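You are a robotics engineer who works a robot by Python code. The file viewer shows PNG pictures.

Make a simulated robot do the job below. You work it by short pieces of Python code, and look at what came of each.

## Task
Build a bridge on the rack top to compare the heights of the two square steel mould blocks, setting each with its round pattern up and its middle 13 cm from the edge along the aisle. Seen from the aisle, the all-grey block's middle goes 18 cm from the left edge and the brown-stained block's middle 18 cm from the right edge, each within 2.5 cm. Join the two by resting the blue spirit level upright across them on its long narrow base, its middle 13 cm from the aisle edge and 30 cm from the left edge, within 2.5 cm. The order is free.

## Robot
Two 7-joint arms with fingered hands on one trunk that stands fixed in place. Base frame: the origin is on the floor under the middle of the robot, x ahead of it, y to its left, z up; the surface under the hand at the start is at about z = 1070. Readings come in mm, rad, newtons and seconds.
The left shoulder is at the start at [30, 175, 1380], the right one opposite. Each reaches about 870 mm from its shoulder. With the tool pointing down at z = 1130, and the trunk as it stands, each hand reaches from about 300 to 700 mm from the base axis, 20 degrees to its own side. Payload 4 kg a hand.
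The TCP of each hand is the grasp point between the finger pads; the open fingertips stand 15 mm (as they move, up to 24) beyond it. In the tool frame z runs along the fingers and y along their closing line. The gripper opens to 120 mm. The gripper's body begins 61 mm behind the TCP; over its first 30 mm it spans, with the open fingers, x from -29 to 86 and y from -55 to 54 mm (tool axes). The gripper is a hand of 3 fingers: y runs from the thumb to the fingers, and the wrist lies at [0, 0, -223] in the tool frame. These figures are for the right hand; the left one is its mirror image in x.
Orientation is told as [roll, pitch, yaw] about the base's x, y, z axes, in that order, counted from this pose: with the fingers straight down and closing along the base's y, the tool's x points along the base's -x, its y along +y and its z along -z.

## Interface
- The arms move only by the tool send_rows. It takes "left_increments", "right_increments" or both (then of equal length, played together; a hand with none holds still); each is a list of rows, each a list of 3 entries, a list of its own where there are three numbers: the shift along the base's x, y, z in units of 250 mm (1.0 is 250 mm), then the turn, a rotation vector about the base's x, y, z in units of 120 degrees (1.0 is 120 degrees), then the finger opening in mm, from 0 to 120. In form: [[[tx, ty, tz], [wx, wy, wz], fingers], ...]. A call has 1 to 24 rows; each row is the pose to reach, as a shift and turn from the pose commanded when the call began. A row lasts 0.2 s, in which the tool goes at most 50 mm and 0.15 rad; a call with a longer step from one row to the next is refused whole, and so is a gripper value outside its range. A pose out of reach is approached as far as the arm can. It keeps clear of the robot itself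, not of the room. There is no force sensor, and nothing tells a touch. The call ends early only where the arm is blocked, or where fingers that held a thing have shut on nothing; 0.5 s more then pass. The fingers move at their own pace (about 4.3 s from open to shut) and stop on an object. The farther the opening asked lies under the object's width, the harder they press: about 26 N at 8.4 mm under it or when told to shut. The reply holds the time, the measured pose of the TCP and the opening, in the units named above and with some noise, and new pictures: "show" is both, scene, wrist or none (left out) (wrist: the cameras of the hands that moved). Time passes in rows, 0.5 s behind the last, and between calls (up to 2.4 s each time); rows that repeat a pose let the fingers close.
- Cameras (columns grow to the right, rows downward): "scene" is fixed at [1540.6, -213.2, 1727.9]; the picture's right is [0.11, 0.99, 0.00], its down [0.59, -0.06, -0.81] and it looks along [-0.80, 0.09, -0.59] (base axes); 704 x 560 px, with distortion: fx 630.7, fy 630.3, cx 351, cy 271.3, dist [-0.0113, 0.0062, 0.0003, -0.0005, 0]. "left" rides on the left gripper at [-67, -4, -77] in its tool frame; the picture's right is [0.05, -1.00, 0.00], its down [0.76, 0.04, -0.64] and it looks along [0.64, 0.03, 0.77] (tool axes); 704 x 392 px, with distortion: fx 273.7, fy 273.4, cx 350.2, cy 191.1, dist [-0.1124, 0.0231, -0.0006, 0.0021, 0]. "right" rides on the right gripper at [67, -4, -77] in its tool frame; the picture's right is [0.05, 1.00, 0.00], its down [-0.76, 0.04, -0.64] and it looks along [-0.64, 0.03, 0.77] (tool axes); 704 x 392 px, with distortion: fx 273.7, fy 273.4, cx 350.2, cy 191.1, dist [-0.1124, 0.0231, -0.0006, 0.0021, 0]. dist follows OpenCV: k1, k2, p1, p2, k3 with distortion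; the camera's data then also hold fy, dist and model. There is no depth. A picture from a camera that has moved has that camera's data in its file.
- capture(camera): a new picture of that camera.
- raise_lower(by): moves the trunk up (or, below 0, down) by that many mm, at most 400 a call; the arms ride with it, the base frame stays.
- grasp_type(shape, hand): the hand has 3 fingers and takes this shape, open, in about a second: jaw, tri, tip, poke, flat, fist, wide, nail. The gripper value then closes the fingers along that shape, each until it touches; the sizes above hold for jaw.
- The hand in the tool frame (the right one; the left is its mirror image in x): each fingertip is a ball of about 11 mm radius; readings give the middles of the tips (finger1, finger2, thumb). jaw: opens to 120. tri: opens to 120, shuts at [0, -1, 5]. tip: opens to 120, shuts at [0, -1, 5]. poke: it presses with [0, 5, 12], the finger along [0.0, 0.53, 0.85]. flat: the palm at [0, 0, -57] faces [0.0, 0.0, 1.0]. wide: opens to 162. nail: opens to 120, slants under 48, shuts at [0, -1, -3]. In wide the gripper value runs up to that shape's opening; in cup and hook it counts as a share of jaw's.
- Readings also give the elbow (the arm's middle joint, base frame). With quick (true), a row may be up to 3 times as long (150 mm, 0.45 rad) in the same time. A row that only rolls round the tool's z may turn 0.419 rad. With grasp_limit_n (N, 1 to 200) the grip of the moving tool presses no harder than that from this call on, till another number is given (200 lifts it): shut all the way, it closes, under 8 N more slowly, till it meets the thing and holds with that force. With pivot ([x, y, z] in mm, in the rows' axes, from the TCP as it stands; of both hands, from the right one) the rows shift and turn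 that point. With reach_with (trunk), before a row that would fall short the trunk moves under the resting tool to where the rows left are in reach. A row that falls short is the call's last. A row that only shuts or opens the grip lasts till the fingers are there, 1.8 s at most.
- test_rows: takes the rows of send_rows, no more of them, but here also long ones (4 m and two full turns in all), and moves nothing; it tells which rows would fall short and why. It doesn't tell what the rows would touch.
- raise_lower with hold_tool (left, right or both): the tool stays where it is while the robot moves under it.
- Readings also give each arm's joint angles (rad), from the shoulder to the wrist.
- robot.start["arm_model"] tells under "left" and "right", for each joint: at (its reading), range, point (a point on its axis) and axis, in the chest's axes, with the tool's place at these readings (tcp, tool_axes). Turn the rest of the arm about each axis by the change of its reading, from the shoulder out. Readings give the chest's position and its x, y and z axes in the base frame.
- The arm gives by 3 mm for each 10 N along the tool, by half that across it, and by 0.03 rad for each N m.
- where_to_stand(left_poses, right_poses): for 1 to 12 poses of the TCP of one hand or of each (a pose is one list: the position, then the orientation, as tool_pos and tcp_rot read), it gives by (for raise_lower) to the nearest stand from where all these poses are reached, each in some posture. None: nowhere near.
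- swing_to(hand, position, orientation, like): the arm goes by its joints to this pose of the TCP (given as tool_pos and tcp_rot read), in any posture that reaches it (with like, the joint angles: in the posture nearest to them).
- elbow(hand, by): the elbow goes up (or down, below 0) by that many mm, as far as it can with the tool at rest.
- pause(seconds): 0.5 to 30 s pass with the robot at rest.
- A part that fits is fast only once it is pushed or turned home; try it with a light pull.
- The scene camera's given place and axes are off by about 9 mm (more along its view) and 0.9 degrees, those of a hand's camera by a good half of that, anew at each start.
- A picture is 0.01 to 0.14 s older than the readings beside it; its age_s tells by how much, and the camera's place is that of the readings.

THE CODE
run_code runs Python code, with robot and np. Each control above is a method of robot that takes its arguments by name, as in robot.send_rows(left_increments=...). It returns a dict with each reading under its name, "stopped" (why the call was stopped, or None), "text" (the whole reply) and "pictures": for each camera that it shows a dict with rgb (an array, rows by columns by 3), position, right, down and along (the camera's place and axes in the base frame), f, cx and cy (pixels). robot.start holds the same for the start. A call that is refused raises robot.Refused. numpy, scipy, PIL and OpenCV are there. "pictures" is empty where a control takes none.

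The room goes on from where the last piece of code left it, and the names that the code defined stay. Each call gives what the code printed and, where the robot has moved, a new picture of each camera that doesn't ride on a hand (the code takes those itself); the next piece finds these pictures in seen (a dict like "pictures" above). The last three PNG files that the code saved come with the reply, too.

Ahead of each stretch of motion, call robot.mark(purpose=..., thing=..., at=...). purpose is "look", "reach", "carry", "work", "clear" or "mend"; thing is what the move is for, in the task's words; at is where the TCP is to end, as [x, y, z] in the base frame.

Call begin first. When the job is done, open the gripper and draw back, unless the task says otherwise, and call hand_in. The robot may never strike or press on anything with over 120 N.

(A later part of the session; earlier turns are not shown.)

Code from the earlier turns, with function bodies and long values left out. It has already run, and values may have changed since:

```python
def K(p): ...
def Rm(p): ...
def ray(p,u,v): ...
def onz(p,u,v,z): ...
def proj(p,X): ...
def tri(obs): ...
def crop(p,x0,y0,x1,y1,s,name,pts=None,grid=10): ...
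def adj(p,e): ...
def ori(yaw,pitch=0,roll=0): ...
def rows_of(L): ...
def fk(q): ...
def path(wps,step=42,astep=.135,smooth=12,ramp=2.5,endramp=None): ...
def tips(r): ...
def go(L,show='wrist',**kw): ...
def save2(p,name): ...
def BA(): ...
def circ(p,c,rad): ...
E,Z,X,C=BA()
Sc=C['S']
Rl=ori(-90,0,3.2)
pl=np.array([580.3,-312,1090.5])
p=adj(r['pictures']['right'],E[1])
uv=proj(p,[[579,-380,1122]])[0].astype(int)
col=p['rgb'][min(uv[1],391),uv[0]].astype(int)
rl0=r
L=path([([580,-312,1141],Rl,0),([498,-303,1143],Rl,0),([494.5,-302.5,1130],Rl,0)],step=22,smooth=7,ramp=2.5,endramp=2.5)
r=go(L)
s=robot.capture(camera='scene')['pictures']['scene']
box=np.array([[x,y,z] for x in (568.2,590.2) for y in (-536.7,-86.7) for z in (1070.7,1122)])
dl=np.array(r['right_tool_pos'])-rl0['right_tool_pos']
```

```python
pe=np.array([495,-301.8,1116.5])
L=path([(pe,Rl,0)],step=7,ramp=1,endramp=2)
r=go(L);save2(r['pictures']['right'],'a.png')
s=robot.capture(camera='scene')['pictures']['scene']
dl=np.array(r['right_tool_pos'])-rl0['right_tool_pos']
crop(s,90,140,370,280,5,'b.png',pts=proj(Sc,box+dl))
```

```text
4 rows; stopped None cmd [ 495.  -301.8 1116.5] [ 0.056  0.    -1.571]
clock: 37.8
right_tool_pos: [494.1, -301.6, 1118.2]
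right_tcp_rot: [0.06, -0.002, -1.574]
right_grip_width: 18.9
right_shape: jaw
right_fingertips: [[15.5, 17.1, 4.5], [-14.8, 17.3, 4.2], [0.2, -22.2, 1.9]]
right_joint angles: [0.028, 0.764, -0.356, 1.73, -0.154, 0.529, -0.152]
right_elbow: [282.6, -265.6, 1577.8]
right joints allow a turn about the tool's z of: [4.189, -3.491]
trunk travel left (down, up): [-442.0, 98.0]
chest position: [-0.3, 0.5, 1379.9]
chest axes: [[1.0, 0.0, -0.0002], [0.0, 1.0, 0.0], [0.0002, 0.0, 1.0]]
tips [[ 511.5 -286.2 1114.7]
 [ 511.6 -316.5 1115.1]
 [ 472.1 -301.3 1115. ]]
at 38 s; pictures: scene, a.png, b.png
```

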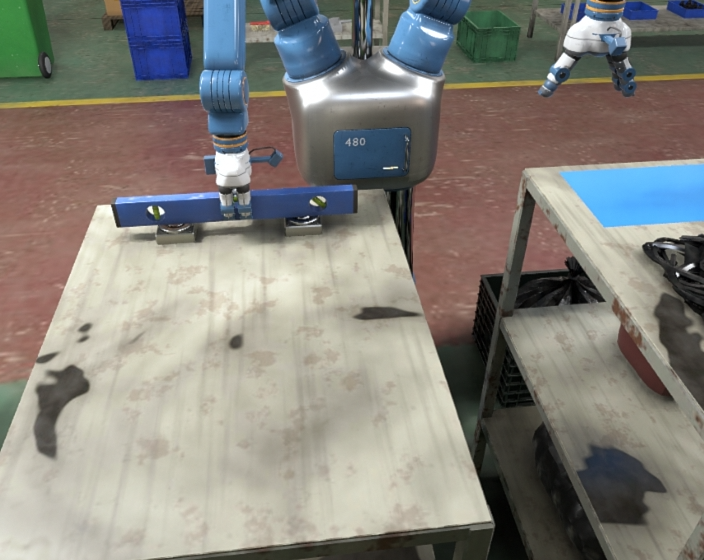

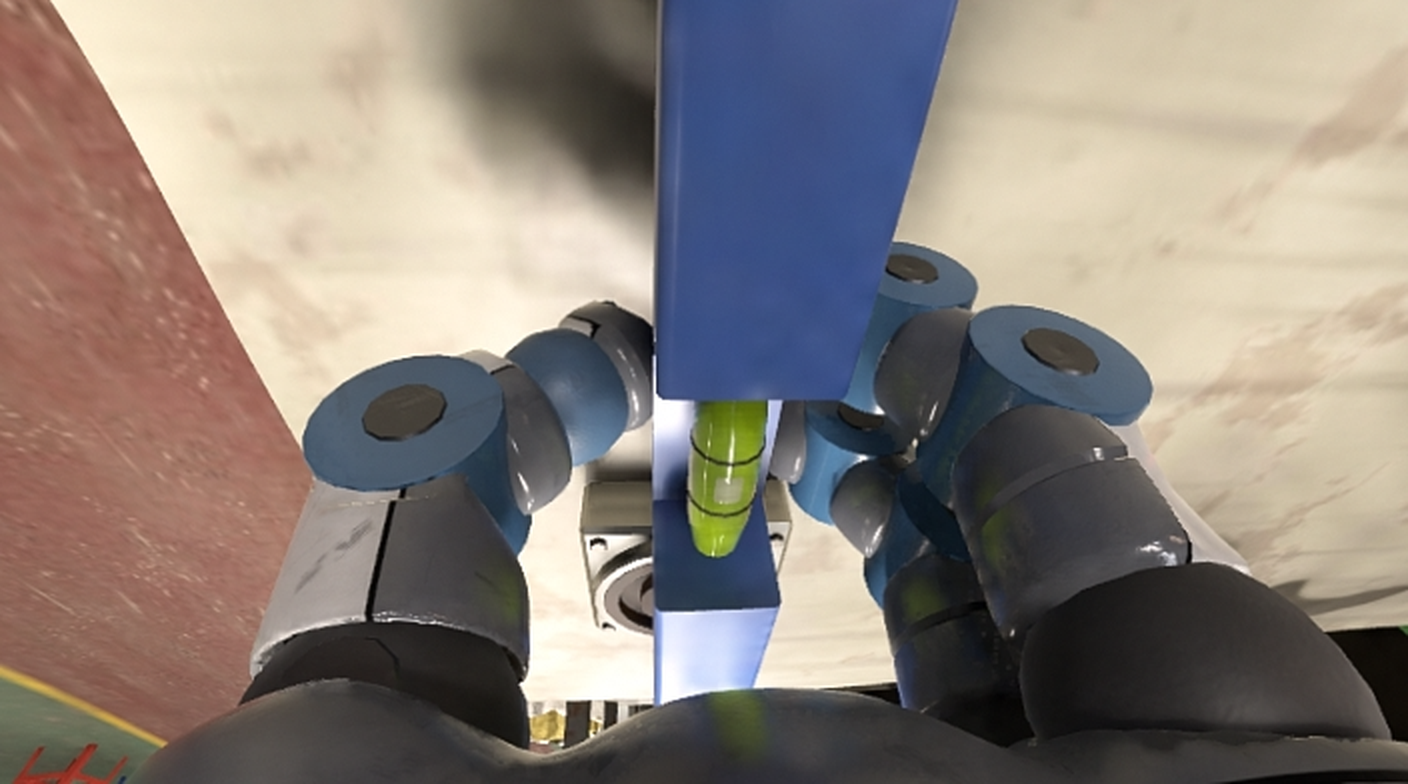

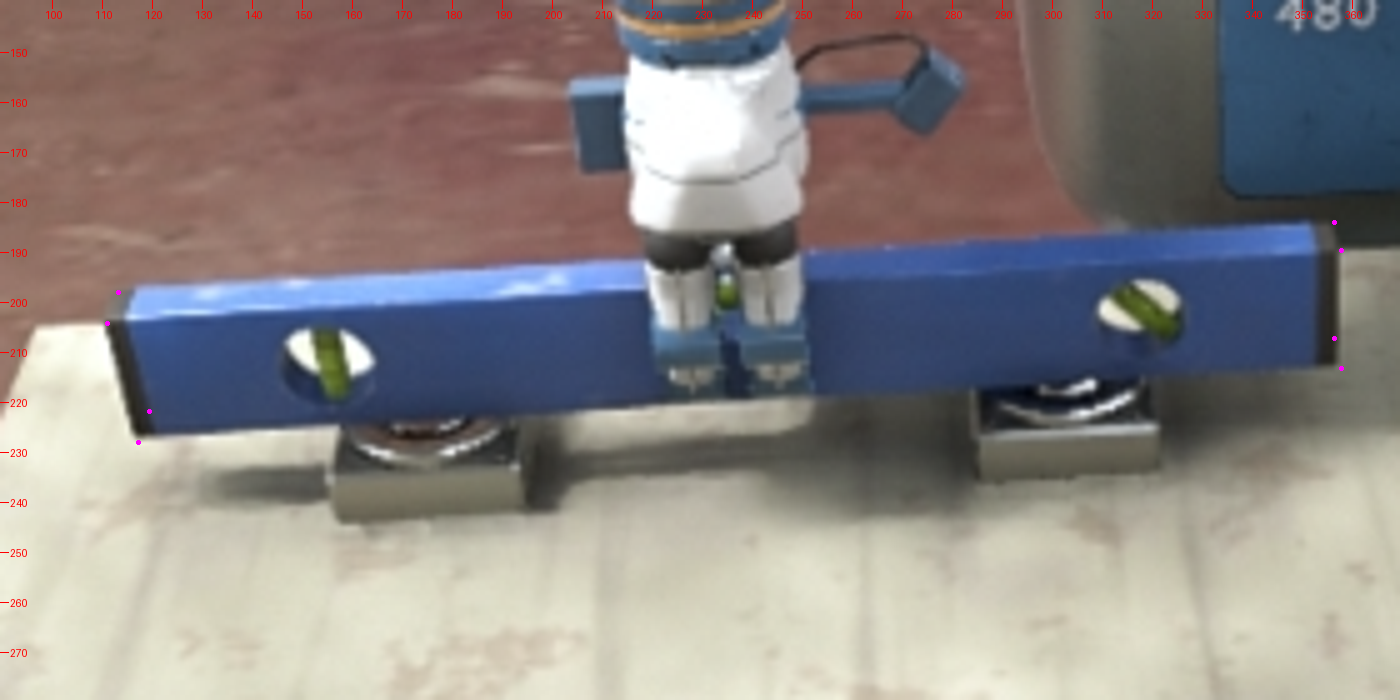

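```python
robot.mark(purpose='clear',thing='blue spirit level',at=[490,-305,1290])
r=go([(pe,Rl,52)]);save2(r['pictures']['right'],'c.png')
assert r['right_grip_width']>42
L=path([([495,-302,1190],Rl,90),([490,-305,1290],Rl,90)],step=38,ramp=2.5,endramp=2)
L=[(p,R,90) for p,R,g in L]
r=go(L);R5=r['pictures']['right'];save2(R5,'a.png')
s=robot.capture(camera='scene')['pictures']['scene']
crop(s,90,140,390,280,5,'b.png')
```

```text
1 rows; stopped None cmd [ 495.  -301.8 1116.5] [ 0.056  0.    -1.571]
clock: 39.2
right_tool_pos: [494.4, -302.4, 1116.1]
right_tcp_rot: [0.058, -0.002, -1.572]
right_grip_width: 51.6
right_shape: jaw
right_fingertips: [[15.6, 35.6, 4.8], [-15.3, 35.6, 5.3], [0.0, -38.4, 3.9]]
right_joint angles: [0.03, 0.77, -0.354, 1.728, -0.154, 0.529, -0.152]
right_elbow: [284.4, -267.8, 1576.6]
right joints allow a turn about the tool's z of: [4.189, -3.491]
trunk travel left (down, up): [-442.0, 98.0]
chest position: [0.0, 0.5, 1379.8]
chest axes: [[1.0, 0.0, -0.0004], [0.0, 1.0, 0.0], [0.0004, 0.0, 1.0]]
tips [[ 530.2 -286.8 1113.3]
 [ 530.2 -317.7 1112.9]
 [ 456.3 -302.4 1110. ]]
7 rows; stopped None cmd [ 490. -305. 1290.] [ 0.056  0.    -1.571]
clock: 41.0
right_tool_pos: [487.3, -305.1, 1291.4]
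right_tcp_rot: [0.059, -0.002, -1.572]
right_grip_width: 89.4
right_shape: jaw
right_fingertips: [[15.2, 55.1, 4.3], [-15.0, 54.9, 5.3], [-0.1, -57.2, 2.7]]
right_joint angles: [-0.126, 0.435, -0.391, 1.676, -0.209, 0.934, -0.115]
right_elbow: [203.9, -265.0, 1652.7]
right joints allow a turn about the tool's z of: [4.014, -3.142]
trunk travel left (down, up): [-442.0, 98.0]
chest position: [0.1, 0.5, 1379.8]
chest axes: [[1.0, 0.0, -0.0005], [0.0, 1.0, 0.0], [0.0005, 0.0, 1.0]]
tips [[ 542.6 -290.  1290.3]
 [ 542.4 -320.2 1289.4]
 [ 430.4 -305.1 1285.3]]
at 41 s; pictures: scene, c.png, a.png, b.png
```

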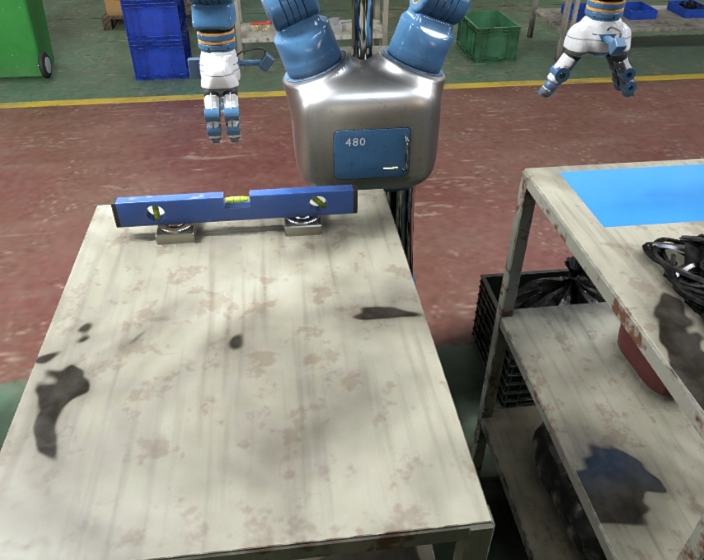

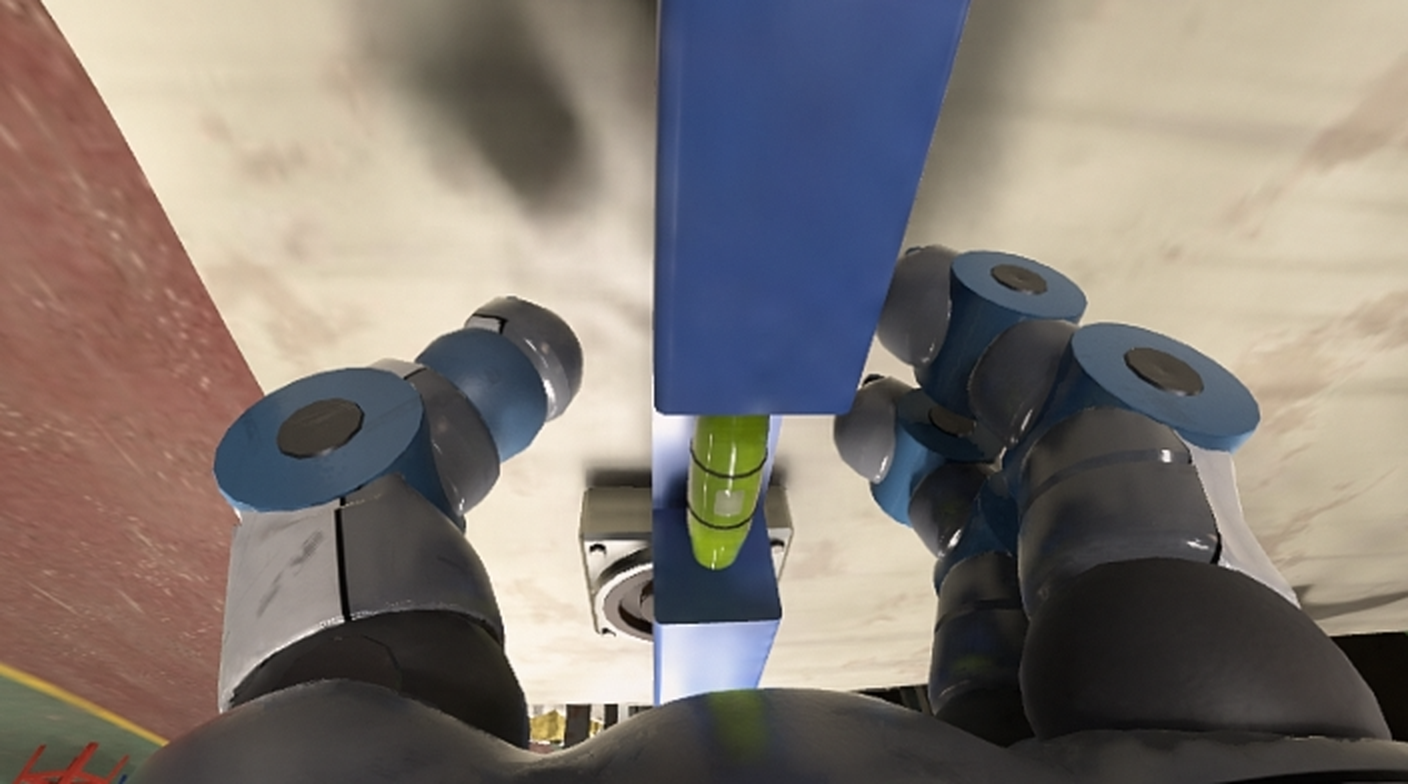

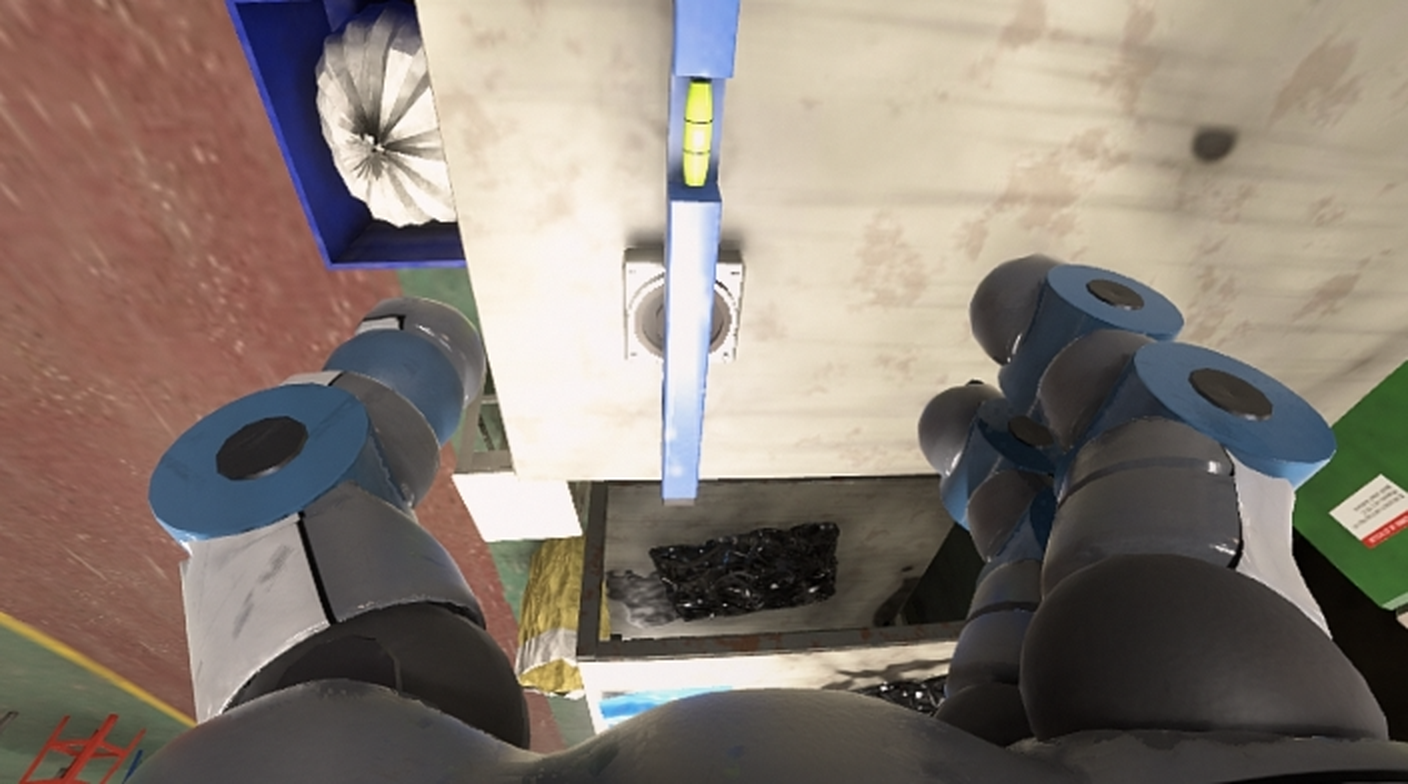

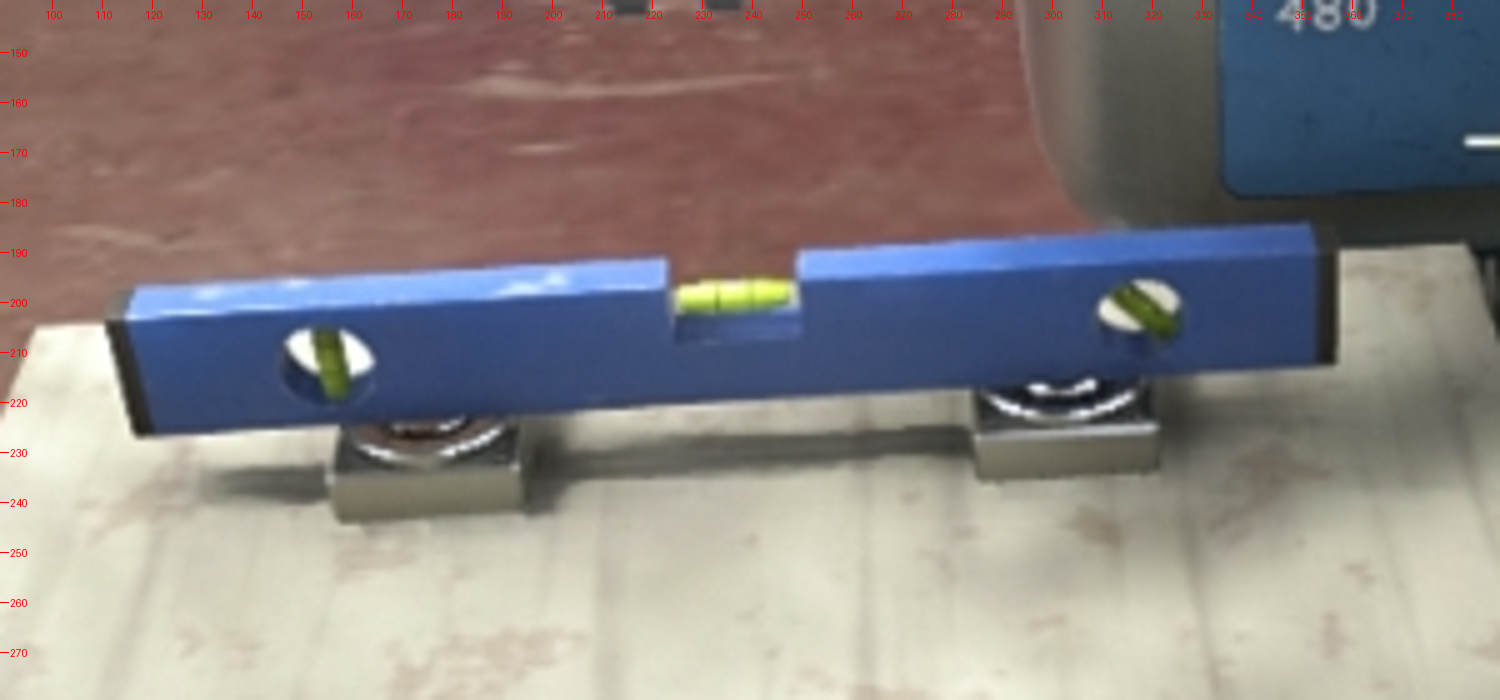

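```python
xa=(X['nearleft'][0]+X['nearright'][0])/2;yl=X['nearleft'][1];yr=X['nearright'][1]
br=np.mean([onz(Sc,*uv,Z) for uv in [(156.7,243.8),(194.5,242)]],0)-[35,0,0]
gr=np.mean([onz(Sc,*uv,Z) for uv in [(284.5,235.5),(321.5,233.5)]],0)-[35,0,0]
lv=np.mean([onz(Sc,*uv,Z+27.5) for uv in [(116.7,226.8),(356.7,212.3)]],0)-[11,0,0]
print('brown: aisle',br[0]-xa,'right',br[1]-yr);print('grey: aisle',gr[0]-xa,'left',yl-gr[1]);print('level: aisle',lv[0]-xa,'left',yl-lv[1])
Rt=adj(R5,E[1]);print('corner',onz(Rt,258,239.5,Z),'level',np.mean([onz(Rt,*uv,Z+78.5) for uv in [(337,37),(366.5,39),(334.5,99.5),(360.5,101)]],0),'brown',np.mean([onz(Rt,*uv,Z+20) for uv in [(311.5,130),(372,132),(313,180),(368,180.5)]],0))
```

```text
brown: aisle 125.2972926840348 right 175.92772142208855
grey: aisle 124.72134390338431 left 179.0043051551562
level: aisle 124.48350128263155 left 298.08473844811033
corner [ 362.76877259 -596.45479713 1070.71644252] level [ 493.85424289 -302.93971173 1149.21644252] brown [ 494.31187649 -421.23881617 1090.71644252]
at 41 s; pictures: none, as the robot has not moved
```

Request:
hand_in()

```text
Handed in.
```

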